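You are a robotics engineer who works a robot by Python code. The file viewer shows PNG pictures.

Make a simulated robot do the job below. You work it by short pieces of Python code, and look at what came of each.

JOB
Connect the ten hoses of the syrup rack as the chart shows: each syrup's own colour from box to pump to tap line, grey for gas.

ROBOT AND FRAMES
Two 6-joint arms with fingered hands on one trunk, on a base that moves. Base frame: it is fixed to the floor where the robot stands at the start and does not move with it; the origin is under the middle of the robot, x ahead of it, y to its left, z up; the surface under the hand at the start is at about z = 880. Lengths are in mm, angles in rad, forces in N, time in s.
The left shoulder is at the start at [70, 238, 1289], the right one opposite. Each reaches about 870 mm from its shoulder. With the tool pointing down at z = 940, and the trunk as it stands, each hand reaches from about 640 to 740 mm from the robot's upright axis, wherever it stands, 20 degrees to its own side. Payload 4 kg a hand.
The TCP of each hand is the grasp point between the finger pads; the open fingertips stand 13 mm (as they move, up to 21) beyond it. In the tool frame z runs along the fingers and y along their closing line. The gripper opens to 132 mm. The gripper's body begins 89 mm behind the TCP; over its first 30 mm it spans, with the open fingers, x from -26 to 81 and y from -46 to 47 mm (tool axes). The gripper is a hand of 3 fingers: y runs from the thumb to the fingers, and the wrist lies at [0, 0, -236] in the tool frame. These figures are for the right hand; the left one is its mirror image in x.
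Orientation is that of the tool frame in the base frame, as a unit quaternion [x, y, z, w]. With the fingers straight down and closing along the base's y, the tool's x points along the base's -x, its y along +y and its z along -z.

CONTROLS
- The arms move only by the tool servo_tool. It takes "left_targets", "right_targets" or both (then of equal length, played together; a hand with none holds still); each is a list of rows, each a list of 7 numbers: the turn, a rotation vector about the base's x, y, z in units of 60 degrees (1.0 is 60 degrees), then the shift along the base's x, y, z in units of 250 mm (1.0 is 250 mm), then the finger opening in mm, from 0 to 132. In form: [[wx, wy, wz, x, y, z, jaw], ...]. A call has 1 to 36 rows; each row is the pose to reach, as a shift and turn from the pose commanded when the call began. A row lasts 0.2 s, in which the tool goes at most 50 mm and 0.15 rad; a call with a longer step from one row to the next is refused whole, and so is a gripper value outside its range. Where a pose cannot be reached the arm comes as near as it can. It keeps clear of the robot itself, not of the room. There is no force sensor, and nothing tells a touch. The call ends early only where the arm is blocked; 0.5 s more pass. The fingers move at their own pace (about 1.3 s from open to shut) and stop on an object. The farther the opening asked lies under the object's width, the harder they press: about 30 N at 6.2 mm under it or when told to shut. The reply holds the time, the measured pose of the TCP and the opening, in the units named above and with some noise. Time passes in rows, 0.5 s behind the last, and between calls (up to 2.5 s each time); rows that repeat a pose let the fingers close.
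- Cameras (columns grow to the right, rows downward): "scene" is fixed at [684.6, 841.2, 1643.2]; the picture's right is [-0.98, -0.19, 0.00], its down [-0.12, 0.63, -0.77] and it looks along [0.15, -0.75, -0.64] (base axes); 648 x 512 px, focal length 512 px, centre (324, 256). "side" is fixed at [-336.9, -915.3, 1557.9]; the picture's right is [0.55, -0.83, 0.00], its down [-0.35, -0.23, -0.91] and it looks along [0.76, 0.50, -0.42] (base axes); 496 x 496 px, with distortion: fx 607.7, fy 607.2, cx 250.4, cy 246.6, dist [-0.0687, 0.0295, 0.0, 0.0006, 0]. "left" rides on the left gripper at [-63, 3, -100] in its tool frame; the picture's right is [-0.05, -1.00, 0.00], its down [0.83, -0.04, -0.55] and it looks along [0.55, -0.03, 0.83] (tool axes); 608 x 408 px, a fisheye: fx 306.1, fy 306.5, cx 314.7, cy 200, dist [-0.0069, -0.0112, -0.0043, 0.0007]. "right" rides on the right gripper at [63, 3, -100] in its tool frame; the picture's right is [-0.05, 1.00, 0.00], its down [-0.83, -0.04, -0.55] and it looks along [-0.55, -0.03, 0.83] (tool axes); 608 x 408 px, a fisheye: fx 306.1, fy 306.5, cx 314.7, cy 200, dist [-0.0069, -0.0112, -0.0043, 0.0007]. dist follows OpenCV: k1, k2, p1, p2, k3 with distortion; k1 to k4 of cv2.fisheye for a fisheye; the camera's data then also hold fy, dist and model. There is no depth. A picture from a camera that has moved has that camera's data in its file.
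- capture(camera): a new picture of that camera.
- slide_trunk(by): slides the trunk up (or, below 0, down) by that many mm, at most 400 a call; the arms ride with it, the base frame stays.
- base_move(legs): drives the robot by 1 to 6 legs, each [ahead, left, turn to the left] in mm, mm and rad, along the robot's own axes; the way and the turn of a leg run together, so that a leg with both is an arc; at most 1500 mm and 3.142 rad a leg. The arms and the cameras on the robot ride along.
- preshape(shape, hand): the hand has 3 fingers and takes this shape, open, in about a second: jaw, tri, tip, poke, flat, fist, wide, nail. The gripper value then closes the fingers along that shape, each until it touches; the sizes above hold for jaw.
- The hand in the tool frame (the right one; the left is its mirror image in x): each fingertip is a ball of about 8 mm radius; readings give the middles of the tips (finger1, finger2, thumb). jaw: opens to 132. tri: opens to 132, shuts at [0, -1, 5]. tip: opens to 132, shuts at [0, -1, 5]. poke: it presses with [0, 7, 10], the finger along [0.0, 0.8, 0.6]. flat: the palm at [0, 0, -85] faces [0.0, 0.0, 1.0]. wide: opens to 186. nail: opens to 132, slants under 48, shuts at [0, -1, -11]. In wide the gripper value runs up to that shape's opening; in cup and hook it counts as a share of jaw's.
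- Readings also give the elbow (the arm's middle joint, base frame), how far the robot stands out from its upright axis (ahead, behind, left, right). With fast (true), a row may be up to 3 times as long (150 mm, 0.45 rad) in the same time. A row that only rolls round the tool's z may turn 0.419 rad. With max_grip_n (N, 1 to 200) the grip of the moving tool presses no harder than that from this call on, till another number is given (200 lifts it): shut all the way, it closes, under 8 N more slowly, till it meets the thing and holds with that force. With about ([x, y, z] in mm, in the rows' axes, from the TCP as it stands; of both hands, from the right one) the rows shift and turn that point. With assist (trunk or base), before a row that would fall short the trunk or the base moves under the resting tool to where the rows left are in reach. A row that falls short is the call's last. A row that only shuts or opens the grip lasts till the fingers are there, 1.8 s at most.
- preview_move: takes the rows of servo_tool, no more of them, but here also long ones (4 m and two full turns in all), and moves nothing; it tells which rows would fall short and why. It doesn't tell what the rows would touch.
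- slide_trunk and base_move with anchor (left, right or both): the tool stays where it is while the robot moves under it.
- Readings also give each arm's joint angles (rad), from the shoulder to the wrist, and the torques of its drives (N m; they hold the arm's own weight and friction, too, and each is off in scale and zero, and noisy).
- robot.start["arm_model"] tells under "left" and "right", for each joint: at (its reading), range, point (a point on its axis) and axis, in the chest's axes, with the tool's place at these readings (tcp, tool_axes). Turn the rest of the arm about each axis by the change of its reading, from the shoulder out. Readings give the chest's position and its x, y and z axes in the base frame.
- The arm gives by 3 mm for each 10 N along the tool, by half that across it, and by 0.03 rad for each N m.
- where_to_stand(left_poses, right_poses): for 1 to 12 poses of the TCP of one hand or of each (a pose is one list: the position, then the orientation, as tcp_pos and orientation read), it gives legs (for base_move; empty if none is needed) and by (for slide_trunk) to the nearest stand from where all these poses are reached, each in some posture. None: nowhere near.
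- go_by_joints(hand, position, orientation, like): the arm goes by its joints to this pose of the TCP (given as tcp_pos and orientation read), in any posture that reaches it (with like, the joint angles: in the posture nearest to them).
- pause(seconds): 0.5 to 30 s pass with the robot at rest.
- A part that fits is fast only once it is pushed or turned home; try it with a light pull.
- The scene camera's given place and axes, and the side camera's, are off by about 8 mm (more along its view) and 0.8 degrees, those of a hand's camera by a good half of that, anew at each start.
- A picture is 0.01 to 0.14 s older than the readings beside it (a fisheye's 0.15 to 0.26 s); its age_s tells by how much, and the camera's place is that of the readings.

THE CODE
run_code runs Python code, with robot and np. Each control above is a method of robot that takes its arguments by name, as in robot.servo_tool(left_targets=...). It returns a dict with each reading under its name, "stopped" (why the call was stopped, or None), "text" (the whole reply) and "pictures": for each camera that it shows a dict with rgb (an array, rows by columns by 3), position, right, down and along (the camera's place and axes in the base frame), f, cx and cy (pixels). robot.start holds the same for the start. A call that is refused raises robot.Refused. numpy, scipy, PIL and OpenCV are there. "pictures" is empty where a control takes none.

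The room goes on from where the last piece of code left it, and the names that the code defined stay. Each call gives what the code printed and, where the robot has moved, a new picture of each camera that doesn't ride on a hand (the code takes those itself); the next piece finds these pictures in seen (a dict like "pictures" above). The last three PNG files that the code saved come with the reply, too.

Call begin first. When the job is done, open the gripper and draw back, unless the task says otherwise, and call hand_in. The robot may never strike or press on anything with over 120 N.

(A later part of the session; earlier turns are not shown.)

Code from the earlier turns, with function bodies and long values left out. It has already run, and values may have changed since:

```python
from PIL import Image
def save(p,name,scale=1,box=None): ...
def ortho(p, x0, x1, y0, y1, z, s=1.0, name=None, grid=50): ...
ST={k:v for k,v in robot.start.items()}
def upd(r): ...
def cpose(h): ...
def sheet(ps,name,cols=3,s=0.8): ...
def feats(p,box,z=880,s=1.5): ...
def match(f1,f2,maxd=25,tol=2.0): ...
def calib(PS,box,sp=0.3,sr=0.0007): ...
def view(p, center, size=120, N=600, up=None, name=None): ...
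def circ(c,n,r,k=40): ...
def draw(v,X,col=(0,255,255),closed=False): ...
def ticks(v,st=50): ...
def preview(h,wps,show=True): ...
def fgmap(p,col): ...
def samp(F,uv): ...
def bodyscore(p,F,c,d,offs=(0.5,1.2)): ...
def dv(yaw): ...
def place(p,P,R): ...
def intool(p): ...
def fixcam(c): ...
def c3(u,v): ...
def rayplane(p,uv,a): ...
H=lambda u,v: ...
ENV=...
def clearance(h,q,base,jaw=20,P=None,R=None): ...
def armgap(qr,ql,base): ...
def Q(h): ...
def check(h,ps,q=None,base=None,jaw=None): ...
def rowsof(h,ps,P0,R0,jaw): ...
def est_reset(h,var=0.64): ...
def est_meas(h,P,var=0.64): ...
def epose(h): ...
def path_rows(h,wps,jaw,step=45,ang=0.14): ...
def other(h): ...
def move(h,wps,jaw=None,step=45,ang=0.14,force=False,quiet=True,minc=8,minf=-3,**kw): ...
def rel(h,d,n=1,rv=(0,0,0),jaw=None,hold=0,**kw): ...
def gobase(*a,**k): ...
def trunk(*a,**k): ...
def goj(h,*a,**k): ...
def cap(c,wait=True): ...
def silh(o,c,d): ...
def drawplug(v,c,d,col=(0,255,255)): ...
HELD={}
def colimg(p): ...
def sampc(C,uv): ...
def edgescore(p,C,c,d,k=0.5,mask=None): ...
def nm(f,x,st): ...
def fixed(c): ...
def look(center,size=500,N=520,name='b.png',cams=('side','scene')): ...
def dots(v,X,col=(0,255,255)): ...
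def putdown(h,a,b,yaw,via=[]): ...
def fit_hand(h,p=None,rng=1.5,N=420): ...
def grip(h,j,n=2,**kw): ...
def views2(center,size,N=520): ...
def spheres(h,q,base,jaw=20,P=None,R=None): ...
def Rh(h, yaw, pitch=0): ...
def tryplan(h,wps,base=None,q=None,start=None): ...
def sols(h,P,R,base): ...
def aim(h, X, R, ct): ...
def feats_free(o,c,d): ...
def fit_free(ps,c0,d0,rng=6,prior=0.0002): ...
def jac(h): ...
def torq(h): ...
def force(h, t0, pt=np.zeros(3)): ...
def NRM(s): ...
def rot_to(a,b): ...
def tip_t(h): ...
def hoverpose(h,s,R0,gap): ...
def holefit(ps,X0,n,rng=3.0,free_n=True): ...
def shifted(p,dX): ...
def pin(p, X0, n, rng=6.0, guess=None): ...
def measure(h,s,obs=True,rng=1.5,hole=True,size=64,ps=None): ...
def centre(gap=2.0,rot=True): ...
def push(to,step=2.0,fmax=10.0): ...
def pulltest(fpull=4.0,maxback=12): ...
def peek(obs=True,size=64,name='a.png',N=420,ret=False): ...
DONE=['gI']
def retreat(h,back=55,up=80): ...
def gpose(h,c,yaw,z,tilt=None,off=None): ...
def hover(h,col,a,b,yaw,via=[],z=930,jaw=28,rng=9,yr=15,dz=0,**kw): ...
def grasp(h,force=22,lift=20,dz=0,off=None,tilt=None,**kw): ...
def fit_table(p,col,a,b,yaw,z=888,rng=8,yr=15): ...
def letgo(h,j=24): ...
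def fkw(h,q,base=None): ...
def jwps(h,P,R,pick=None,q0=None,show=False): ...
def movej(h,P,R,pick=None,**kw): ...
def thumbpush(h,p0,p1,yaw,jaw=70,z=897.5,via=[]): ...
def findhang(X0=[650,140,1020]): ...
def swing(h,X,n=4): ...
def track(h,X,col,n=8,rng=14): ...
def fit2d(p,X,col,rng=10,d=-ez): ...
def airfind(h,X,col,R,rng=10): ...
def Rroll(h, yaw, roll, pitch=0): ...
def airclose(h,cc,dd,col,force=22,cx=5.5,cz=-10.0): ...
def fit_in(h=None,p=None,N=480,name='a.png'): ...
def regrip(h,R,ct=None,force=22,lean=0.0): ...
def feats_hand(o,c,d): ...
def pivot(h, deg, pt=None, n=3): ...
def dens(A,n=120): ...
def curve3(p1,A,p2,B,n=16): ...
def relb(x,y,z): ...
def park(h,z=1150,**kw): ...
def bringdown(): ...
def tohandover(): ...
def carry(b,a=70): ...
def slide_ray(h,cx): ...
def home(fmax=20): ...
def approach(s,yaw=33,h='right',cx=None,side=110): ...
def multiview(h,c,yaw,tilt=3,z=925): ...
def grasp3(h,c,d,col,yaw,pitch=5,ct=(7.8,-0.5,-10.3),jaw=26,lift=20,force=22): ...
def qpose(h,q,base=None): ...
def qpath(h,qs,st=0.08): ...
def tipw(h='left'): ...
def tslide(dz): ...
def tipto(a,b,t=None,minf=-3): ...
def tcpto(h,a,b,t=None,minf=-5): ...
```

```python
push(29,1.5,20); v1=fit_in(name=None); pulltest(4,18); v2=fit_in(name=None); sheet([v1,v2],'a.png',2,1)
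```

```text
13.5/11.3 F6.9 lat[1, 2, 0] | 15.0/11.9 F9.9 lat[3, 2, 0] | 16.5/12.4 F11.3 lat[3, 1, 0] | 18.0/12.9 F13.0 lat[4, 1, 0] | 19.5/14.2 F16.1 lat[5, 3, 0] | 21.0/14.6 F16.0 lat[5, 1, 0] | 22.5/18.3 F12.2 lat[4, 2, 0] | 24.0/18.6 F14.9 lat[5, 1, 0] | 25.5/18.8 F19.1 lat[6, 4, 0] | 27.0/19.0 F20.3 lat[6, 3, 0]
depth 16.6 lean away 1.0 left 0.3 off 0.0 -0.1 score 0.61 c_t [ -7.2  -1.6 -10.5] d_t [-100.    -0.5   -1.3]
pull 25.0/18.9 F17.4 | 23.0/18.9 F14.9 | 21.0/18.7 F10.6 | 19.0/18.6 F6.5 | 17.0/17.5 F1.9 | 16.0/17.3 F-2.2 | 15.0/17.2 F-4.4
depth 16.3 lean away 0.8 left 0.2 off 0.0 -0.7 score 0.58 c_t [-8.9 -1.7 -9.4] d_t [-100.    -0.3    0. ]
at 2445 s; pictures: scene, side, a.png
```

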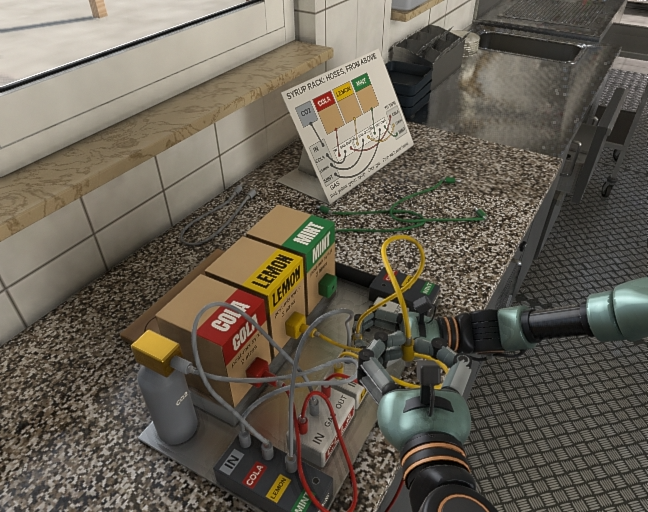

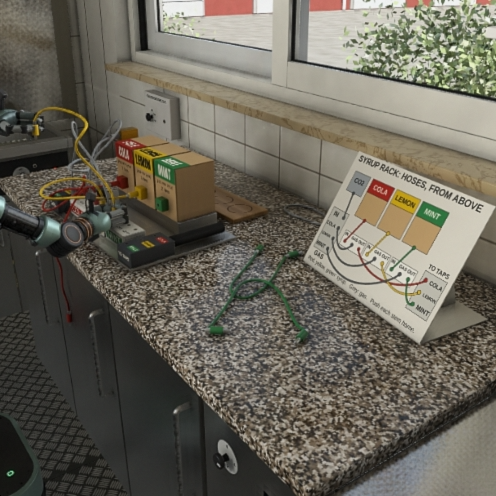

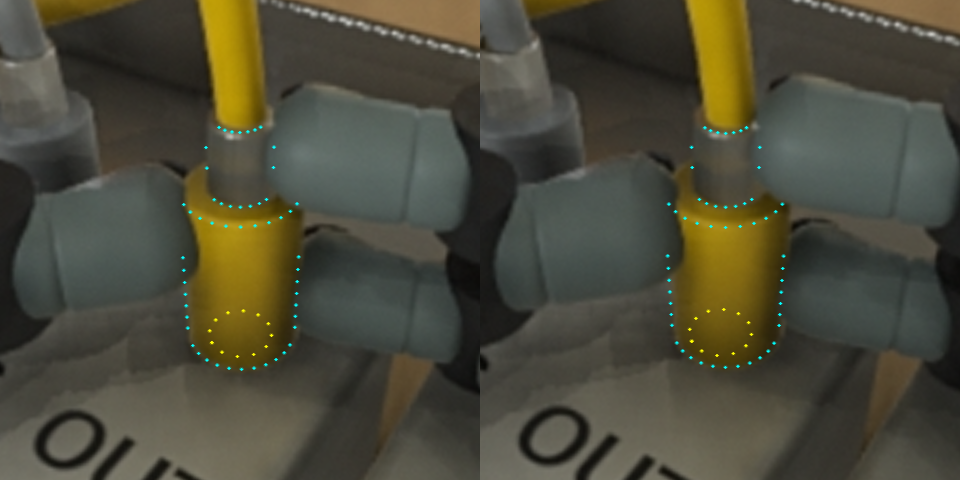

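```python
letgo('right',22); retreat('right',back=60,up=5); DONE.append('lO'); HELD.pop('right')
move('right',[((560,330,1010),Rh('right',35,10))],step=25)
sheet(views2((560,500,1050),560,620),'a.png',2,1); sheet([cap('left'),cap('right')],'b.png',2,1)
```

```text
at 2452 s; pictures: scene, side, a.png, b.png
```

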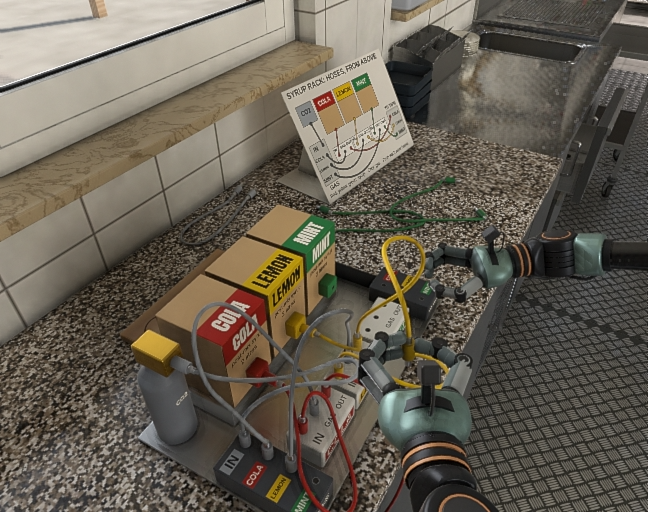

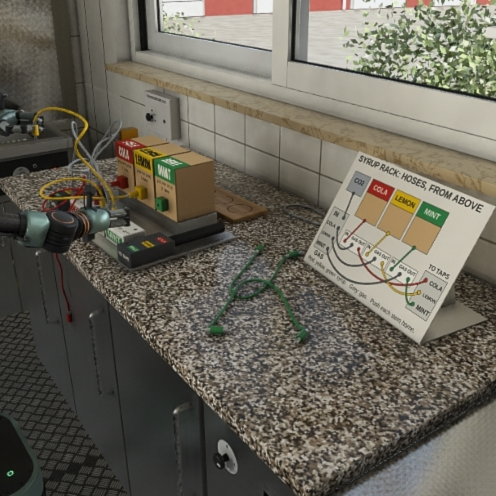

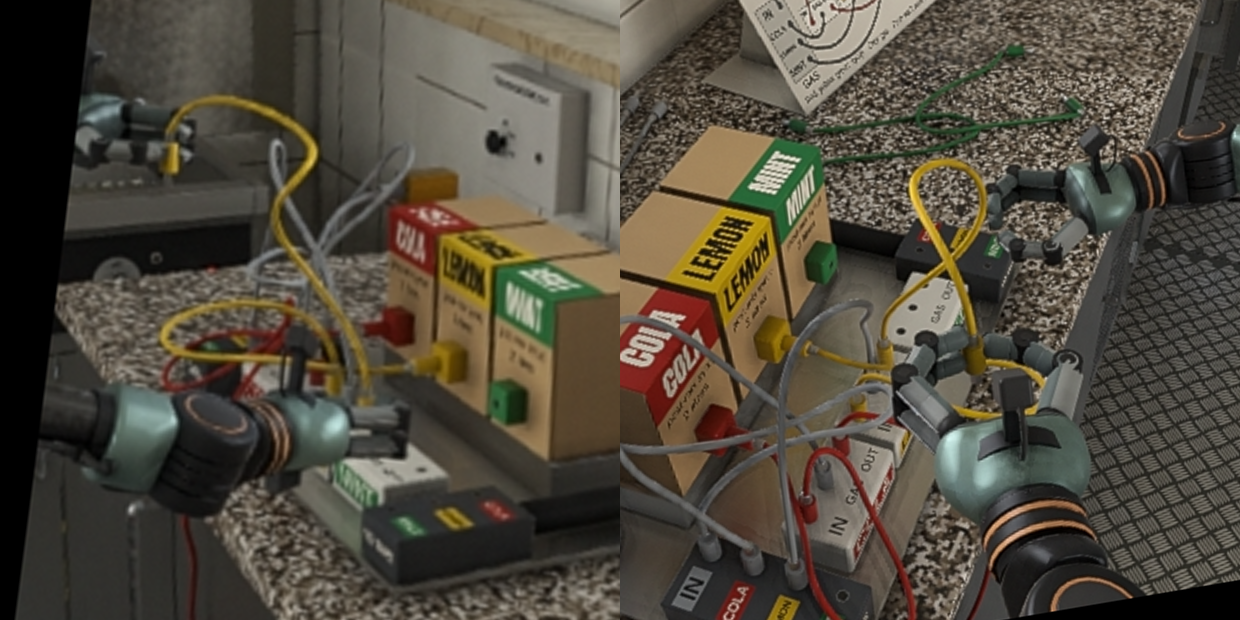

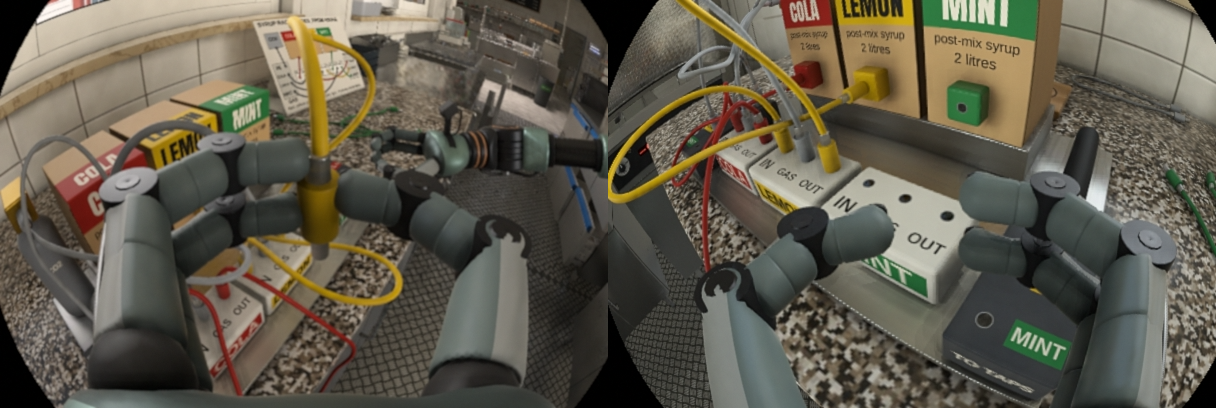

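```python
move('right',[((540,270,1080),Rh('right',35,10))],step=25)
gobase(-70,390,0)
print(cpose('left')[0],cpose('right')[0])
move('left',[((370,440,1000),Rh('left',-55,5))],step=20)
sheet(views2((520,470,1000),560,520),'a.png',2,1)
trunk(1330)
sheet(views2((520,470,950),560,520),'b.png',2,1); print(cpose('left')[0],cpose('right')[0],ST['left_finger_gap'])
```

```text
base [-67.2 389.9] -0.002 1488
[ 351.8  439.6 1171.8] [ 402.3   94.6 1082.9]
trunk 1333
[369.1 442.  843.6] [402.   95.1 924.6] 8.6
at 2462 s; pictures: scene, side, a.png, b.png
```

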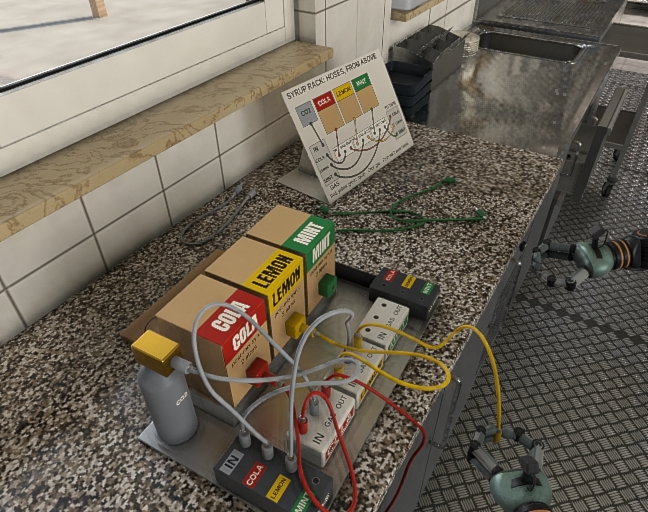

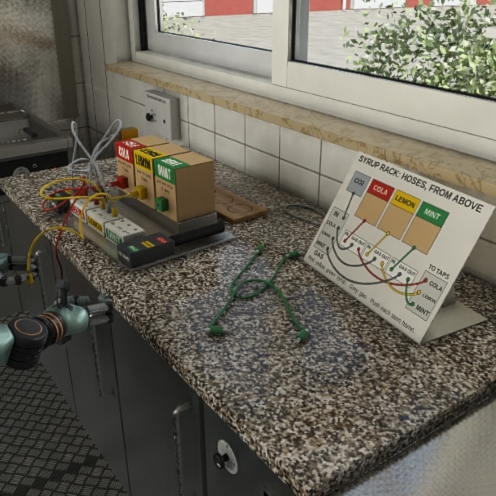

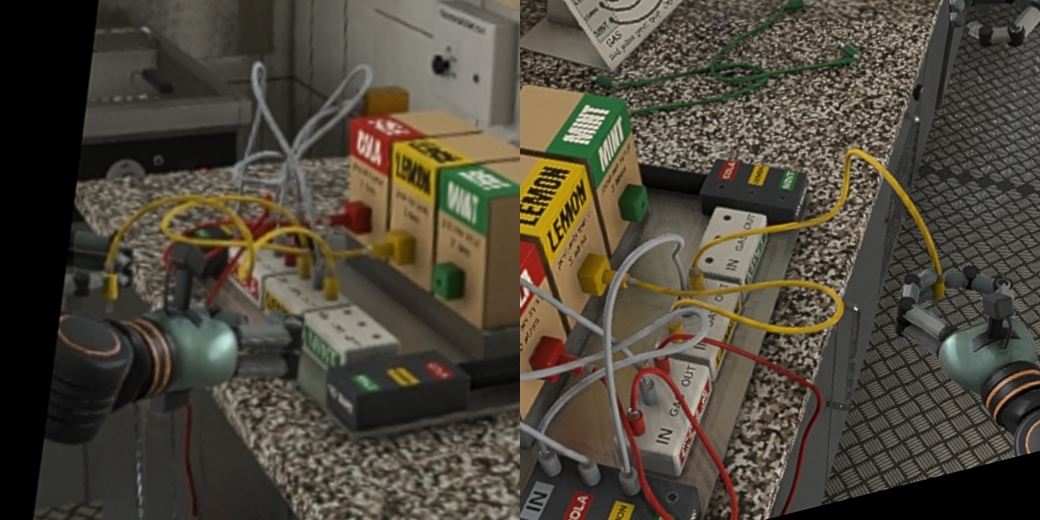

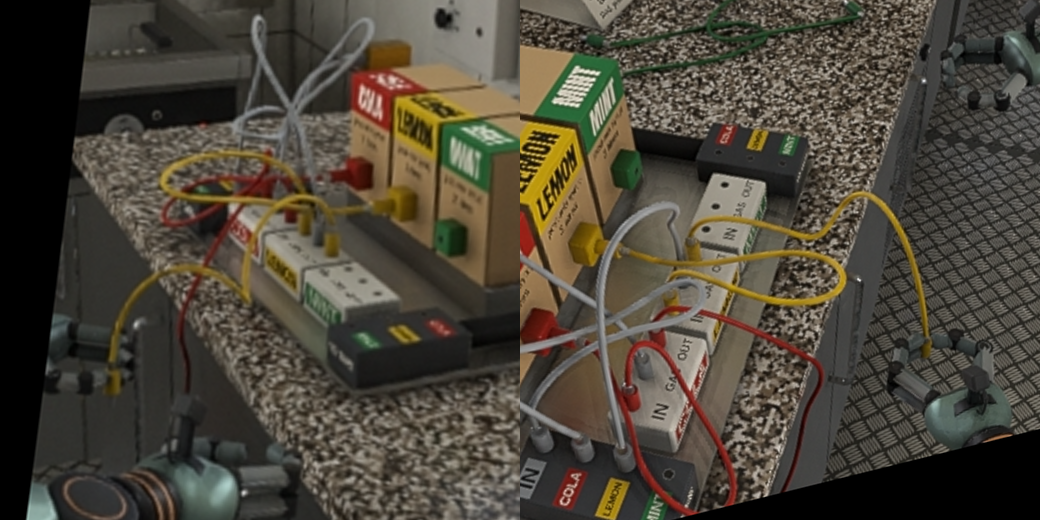

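```python
move('left',[((385,505,835),Rh('left',-55,5))],step=20)
trunk(1200)
sheet(views2((500,500,850),620,620),'a.png',2,1); print(cpose('left')[0],cpose('right')[0],ST['left_finger_gap']); save(cap('left'),'b.png')
```

```text
trunk 1196
[383.4 504.6 700.2] [402.5  94.9 789.4] 8.6
at 2467 s; pictures: scene, side, a.png, b.png
```

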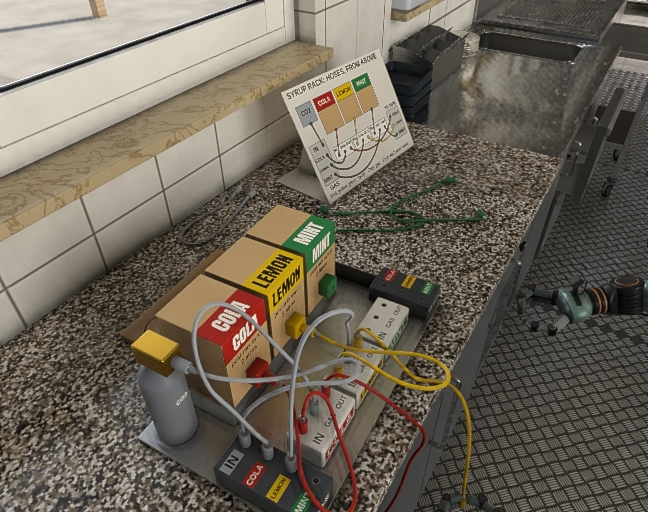

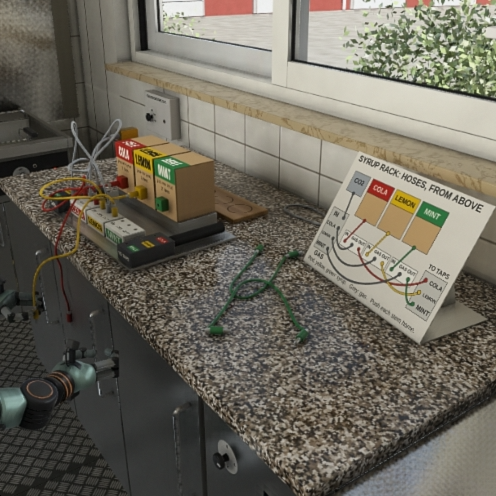

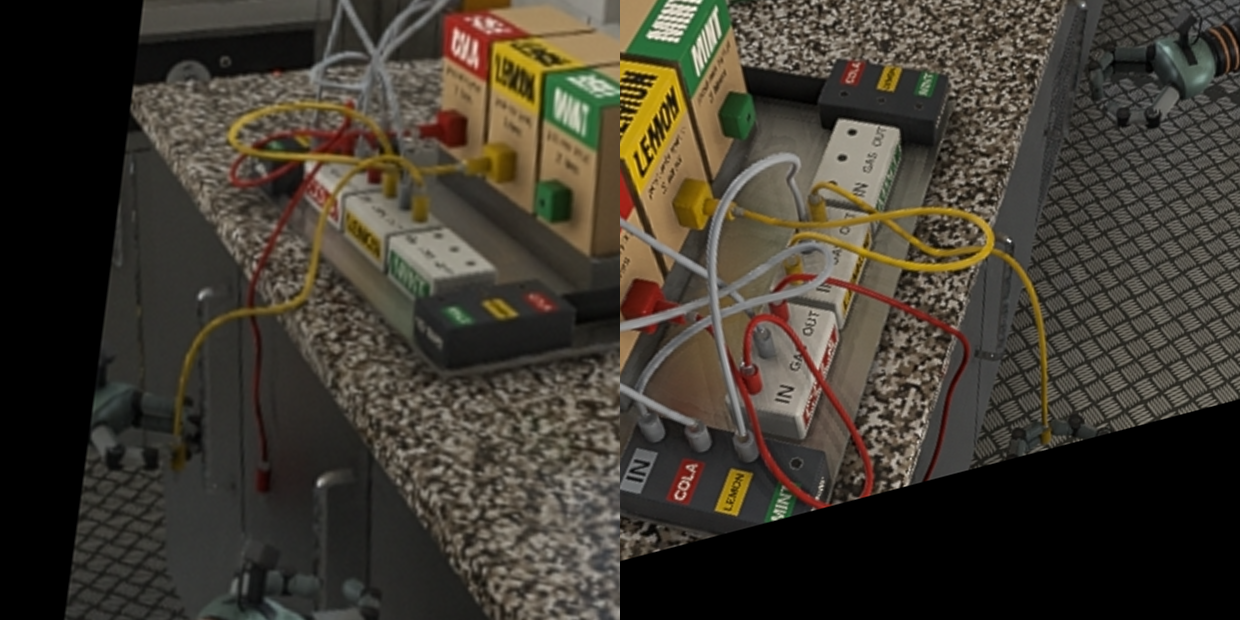

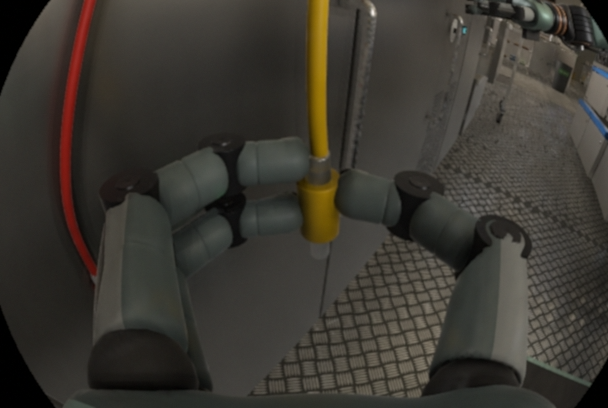

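```python
trunk(1160)
move('left',[((412,495,655),Rh('left',-55,5))],step=10,minf=-3,minc=0)
grip('left',0,max_grip_n=4); grip('left',50,4); HELD.pop('left')
upd(robot.pause(seconds=2)); pa=cap('left')
P,R=epose('left'); move('left',[(P-70*R[:,2]+[-20,0,0],R)],step=15)
upd(robot.pause(seconds=3)); pb=cap('left'); sheet([pa,pb],'b.png',2,1)
trunk(1491)
sheet(views2((500,500,850),620,620),'a.png',2,1)
```

```text
trunk 1163
trunk 1485
at 2485 s; pictures: scene, side, b.png, a.png
```

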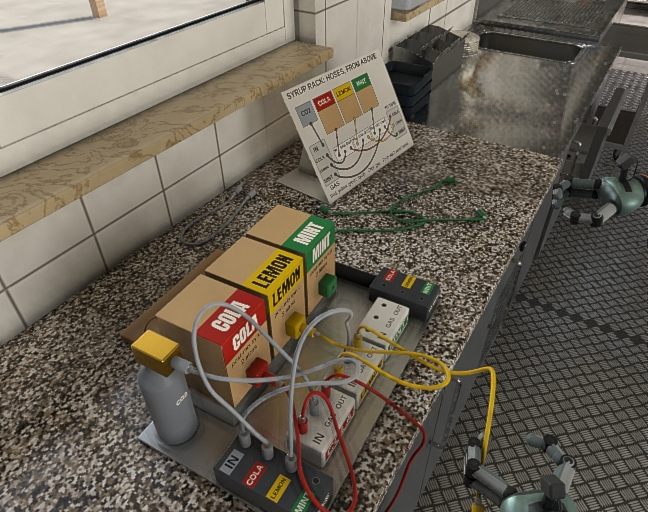

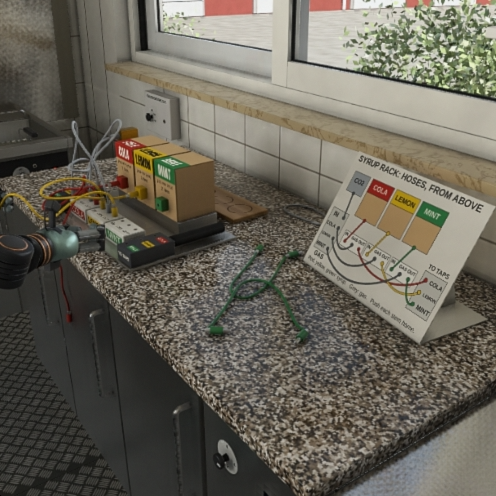

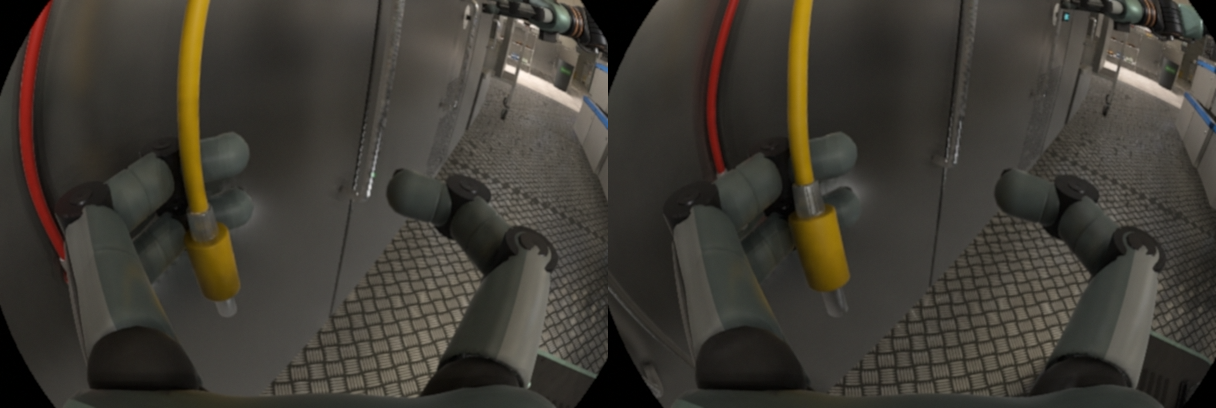

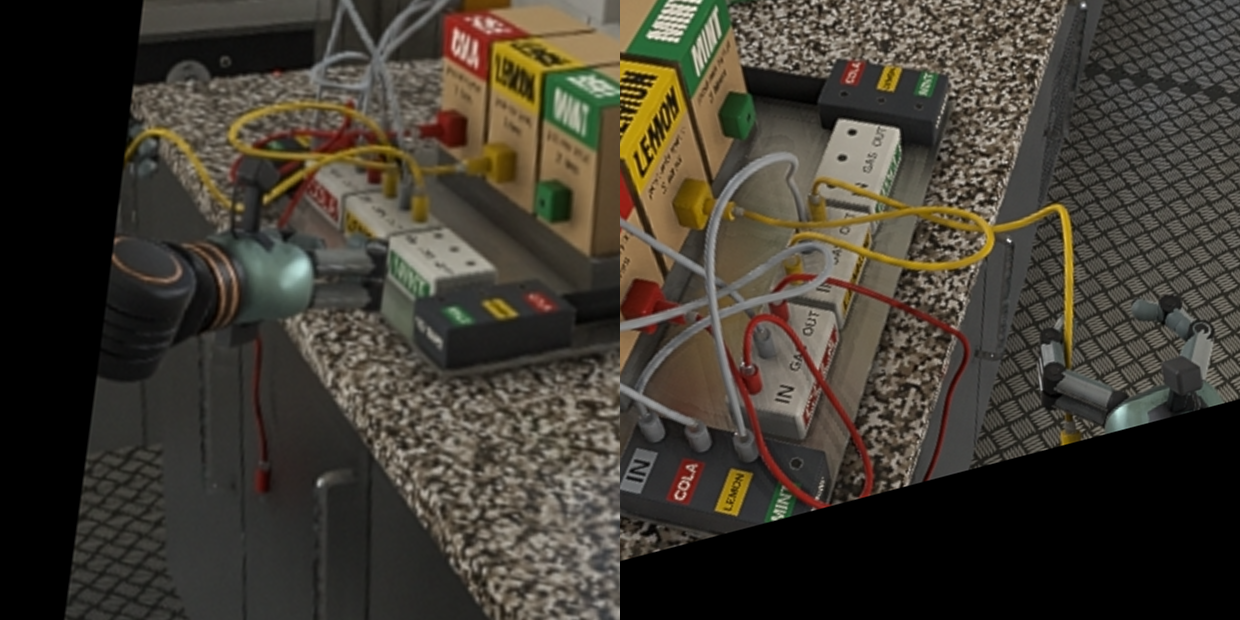

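```python
pa=cap('left')
trunk(1230)
pb=cap('left')
grip('left',120,4); pc=cap('left'); print(cpose('left')[0])
sheet([pa,pb,pc],'b.png',2,1); sheet(views2((450,500,800),620,520),'a.png',2,1)
```

```text
trunk 1236
[351.8 552.6 734.4]
at 2493 s; pictures: scene, side, b.png, a.png
```

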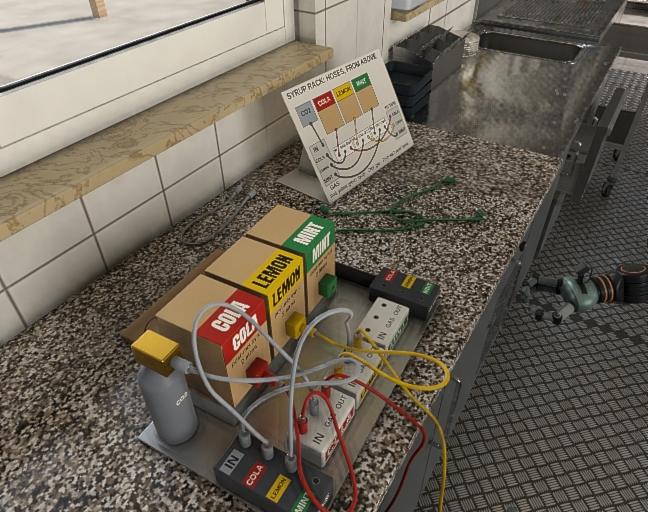

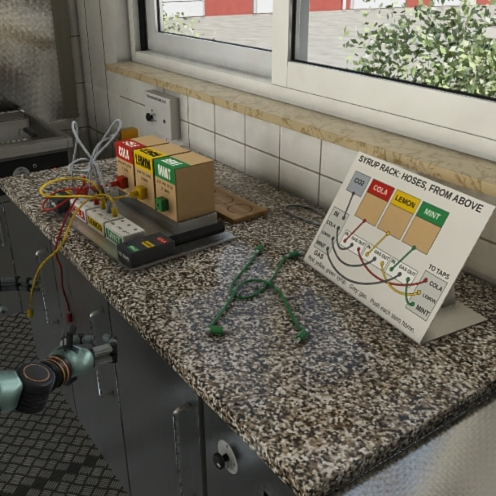

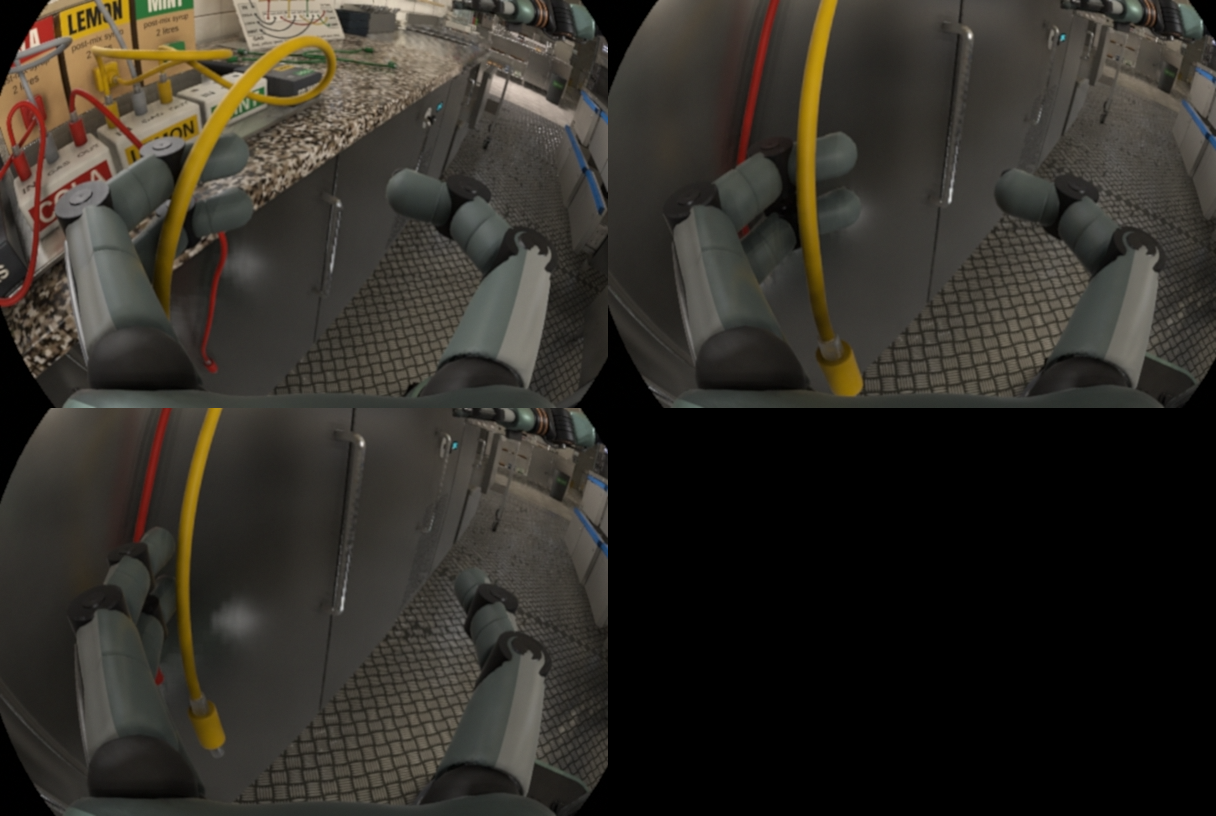

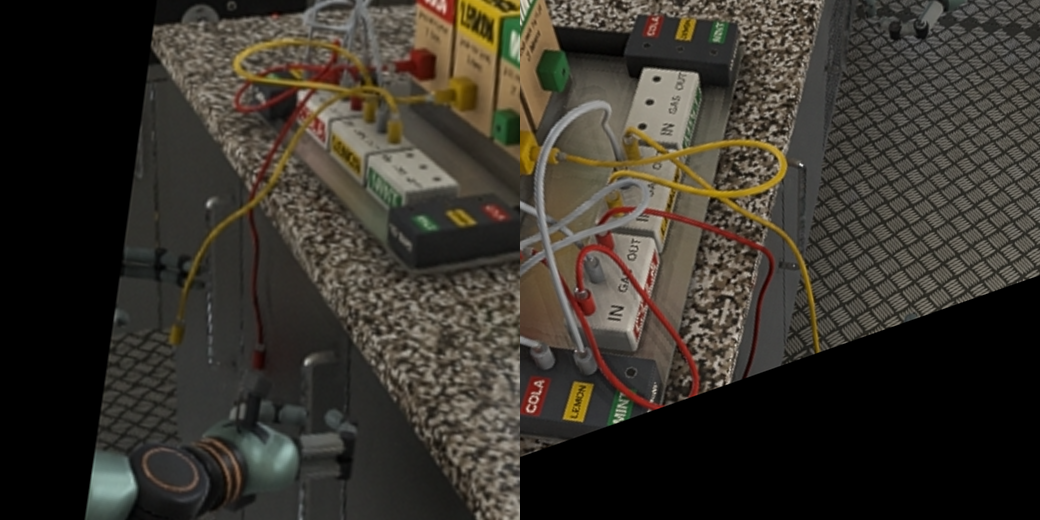

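```python
grip('left',132,2)
P,R=epose('left')
move('left',[((375,465,730),R)],step=12,minf=-3,minc=0); pa=cap('left')
move('left',[((375,465,730)-45*R[:,2]+[12,8,0],R)],step=8,minf=-3,minc=0); pb=cap('left')
move('left',[((320,540,730),R)],step=12); upd(robot.pause(seconds=3)); pc=cap('left')
sheet([pa,pb,pc],'b.png',2,1); sheet(views2((450,500,800),620,520),'a.png',2,1)
```

```text
at 2504 s; pictures: scene, side, b.png, a.png
```

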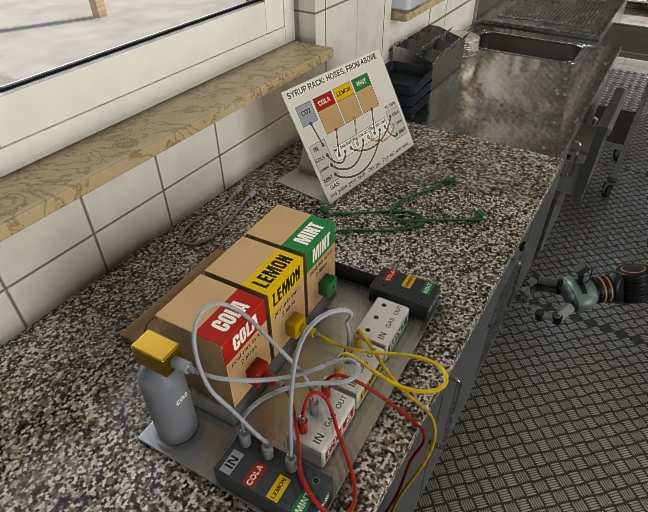

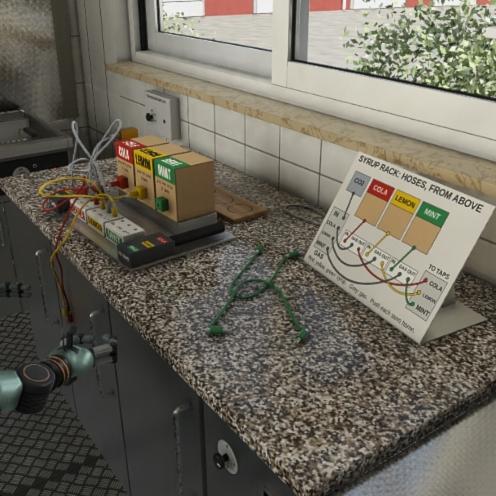

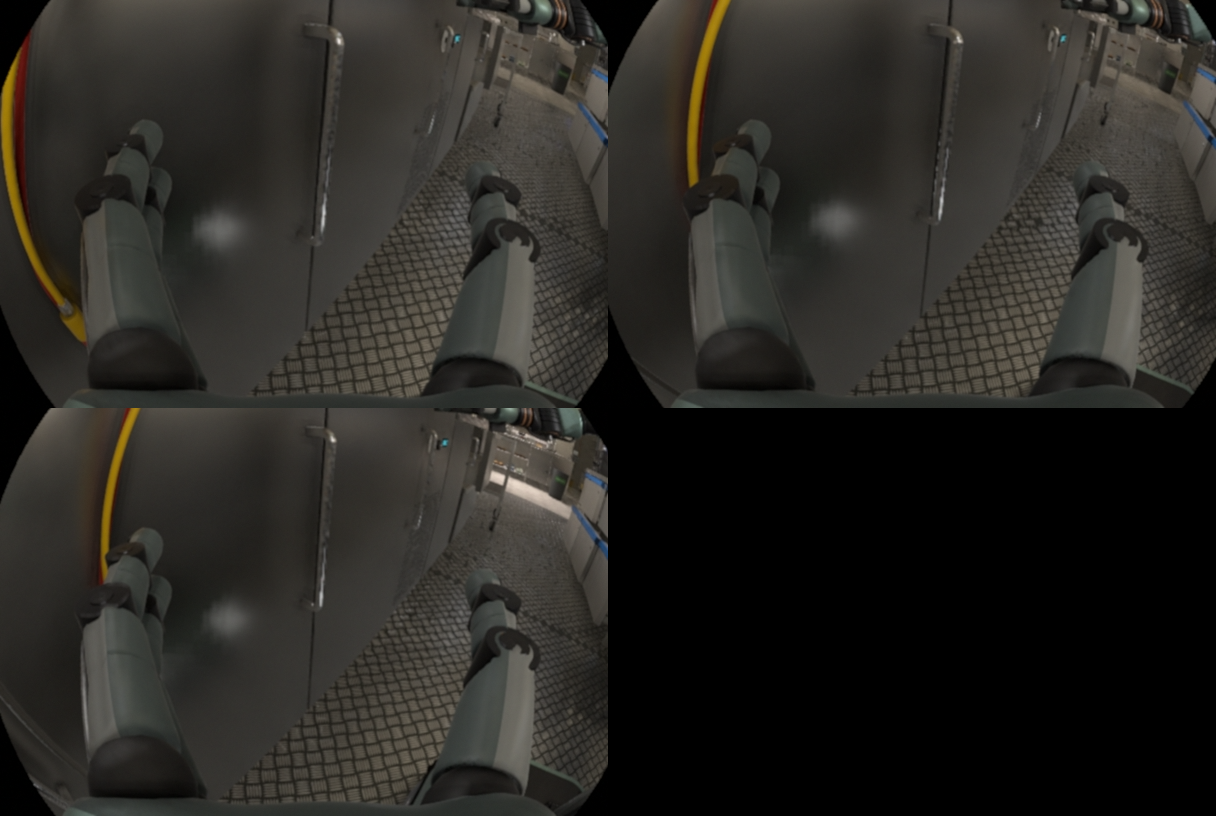

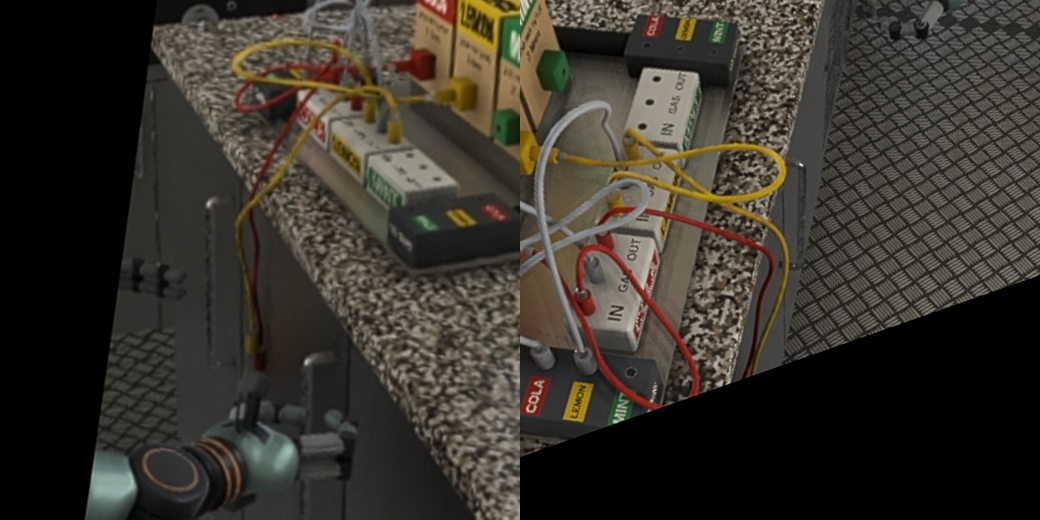

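```python
move('left',[((300,560,740),cpose('left')[1])],step=15,jaw=30)
trunk(1491)
move('left',[((420,520,1180),Rh('left',-50,10))],step=30)
gobase(60,150,0)
ortho(fixed('scene'),440,1000,-350,250,886,s=1.5,name='a.png'); ortho(fixed('side'),440,1000,-350,250,886,s=1.5,name='b.png'); print(cpose('right')[0],cpose('left')[0])
```

```text
trunk 1487
base [ 57.1 145.5] -0.009 1487
[ 528.8 -153.6 1082.3] [ 547.3  271.6 1181.4]
at 2515 s; pictures: scene, side, a.png, b.png
```

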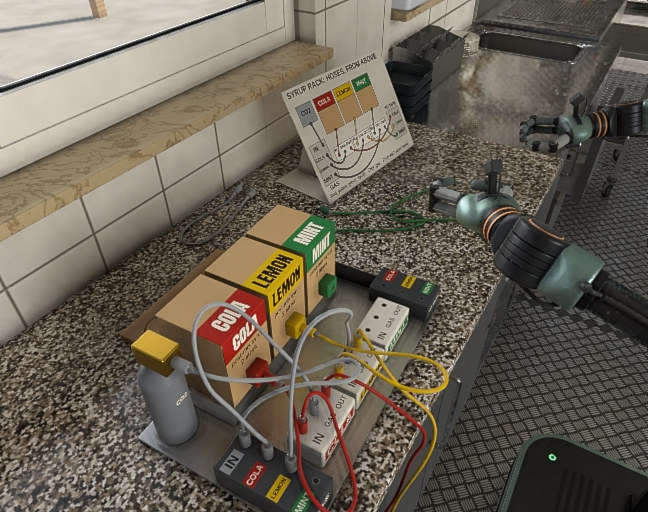

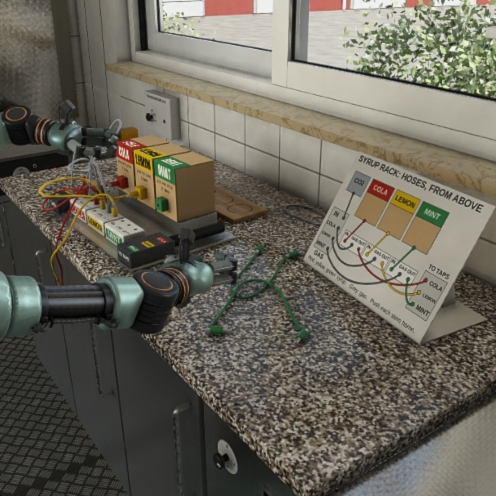

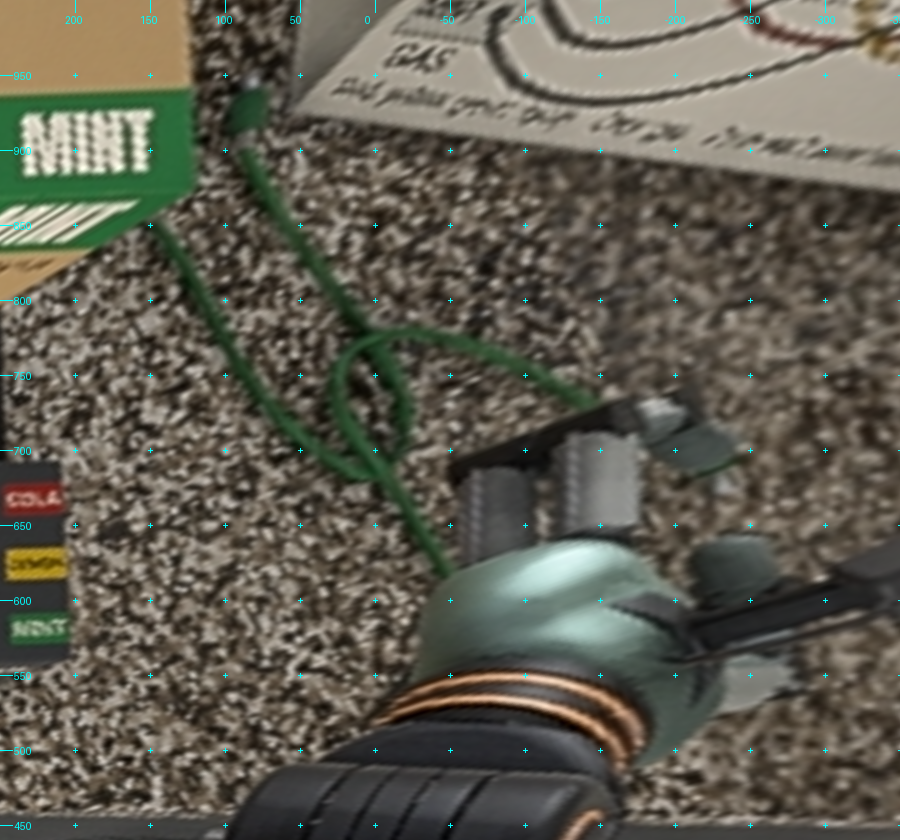

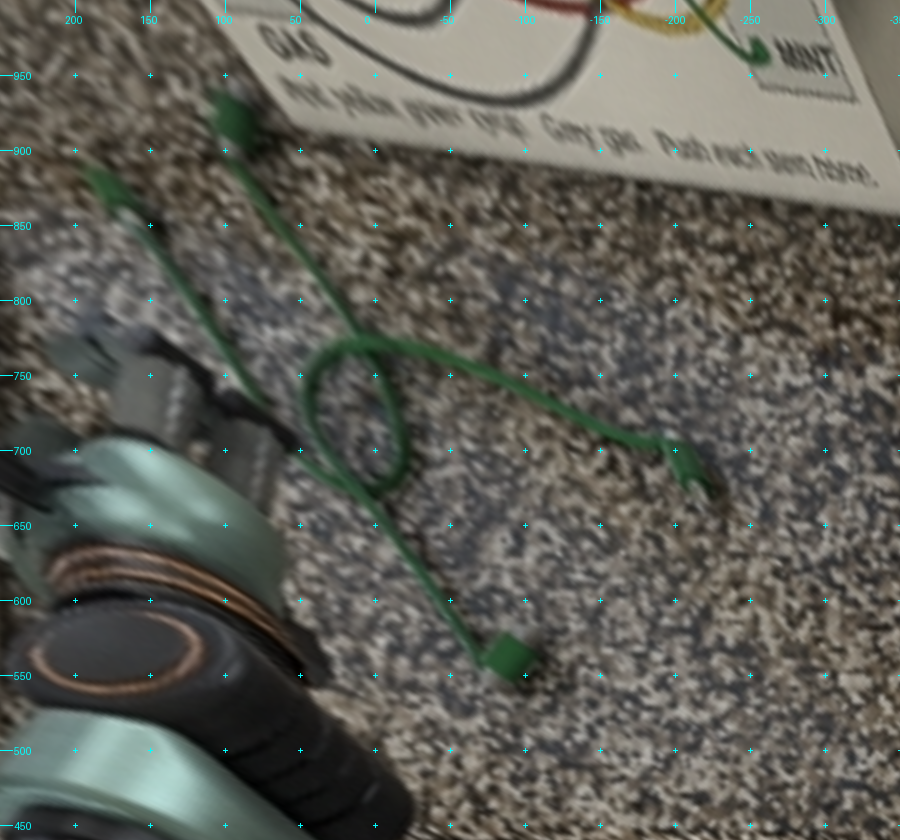

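```python
move('left',[((520,290,1240),Rh('left',-50,10))],step=30)
gobase(130,70,0)
G,R=gpose('right',np.array([692,-213,888.]),-135,975)
W,q1=jwps('right',G,R,lambda q:q[5]<0); tryplan('right',W)
move('right',W,minc=25,minf=25,jaw=26)
p1=cap('right'); ortho(p1,600,800,-310,-110,888,s=4,name='a.png'); save(p1,'b.png',scale=1.5)
```

```text
base [132.1  73.1] 0.0 1487
right margin 0.36 jump 0.1 [0.52, 0.07, 0.0, 1.09, 0.03, -1.65, 0.75] [(145.3, 'counter', 'hand'), (58.0, 'counter', 'finger')]
at 2525 s; pictures: scene, side, a.png, b.png
```

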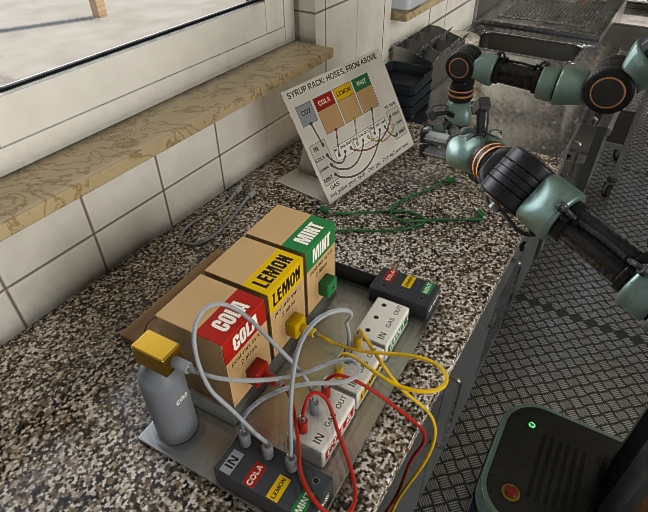

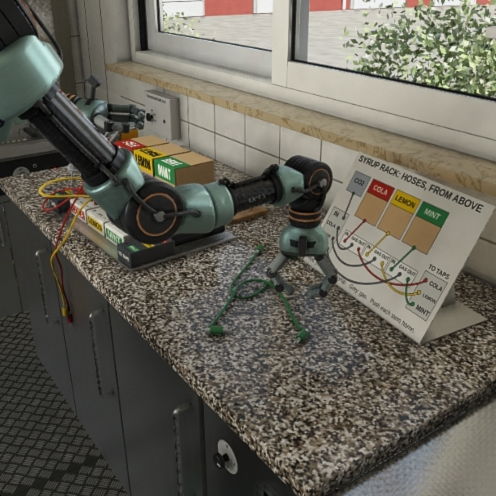

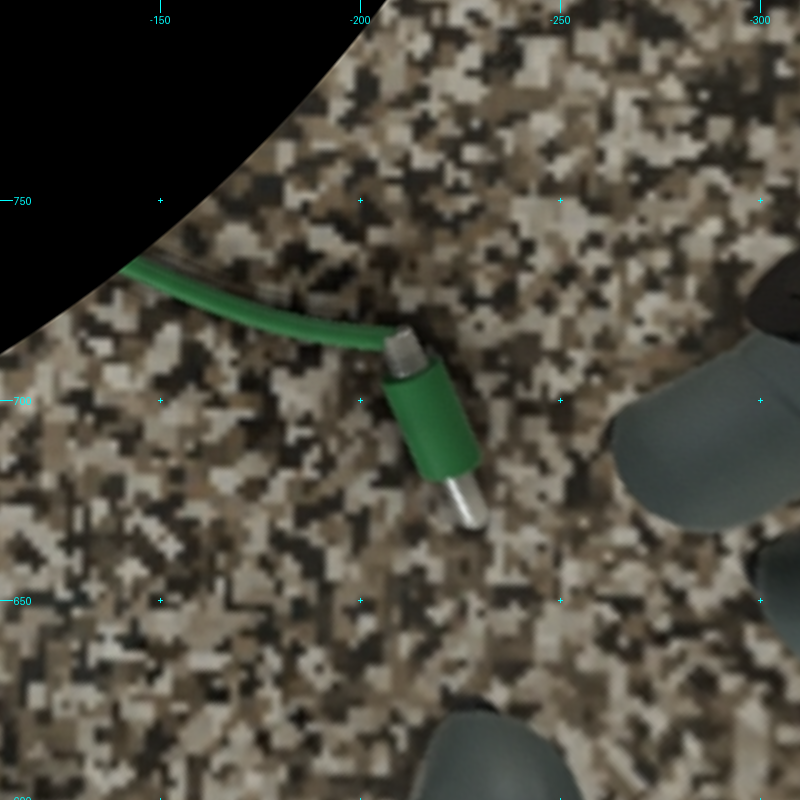

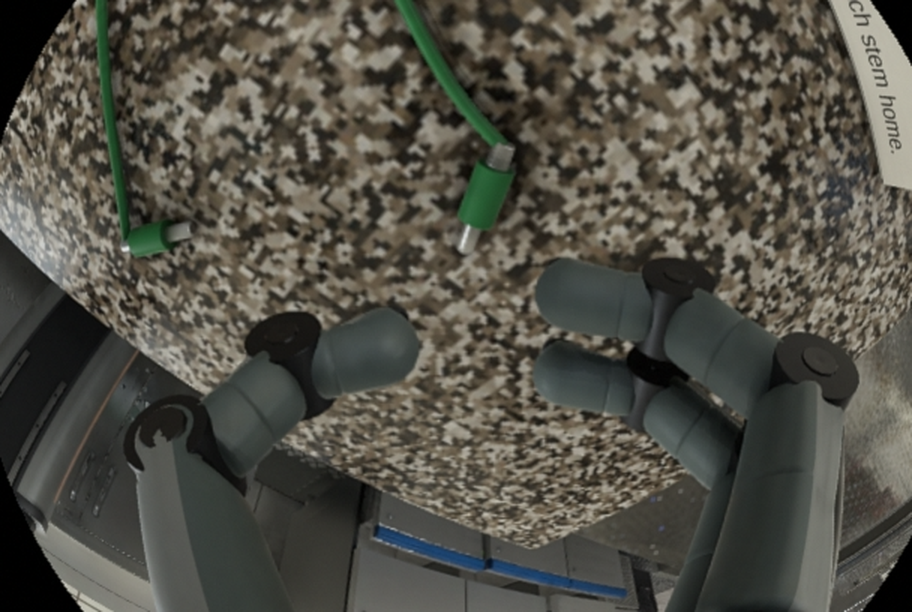

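```python
v=hover('right','g',694,-218,-158,rng=4,yr=8,jaw=26); save(v,'b.png')
im=grasp('right',dz=-2.6,off=7.5,minf=-8); Image.fromarray(im).save('a.png'); print(ST['right_finger_gap'],HELD)
```

```text
plug [ 696. -218.  888.] yaw -156.9 score 0.77
plug [ 696.2 -217.6  888. ] yaw -157.0 score 0.72
plug [ 696.9 -217.6  888. ] yaw -157.3 score 0.71
corr [ 0.6 -0.1 -0.2] c_t [-7.   0.3 -9.8]
right held c [-7.7 -1.3 -9.4] yaw -2.8 pitch 4.9 shift [ 0.7 -1.3 -2.6 -2.1] score 0.42 y [10.2, 12.3, -14.3]
8.2 {'right': (array([-7.7, -1.3, -9.4]), array([-1. , -0. ,  0.1]), 'g')}
at 2535 s; pictures: scene, side, b.png, a.png
```

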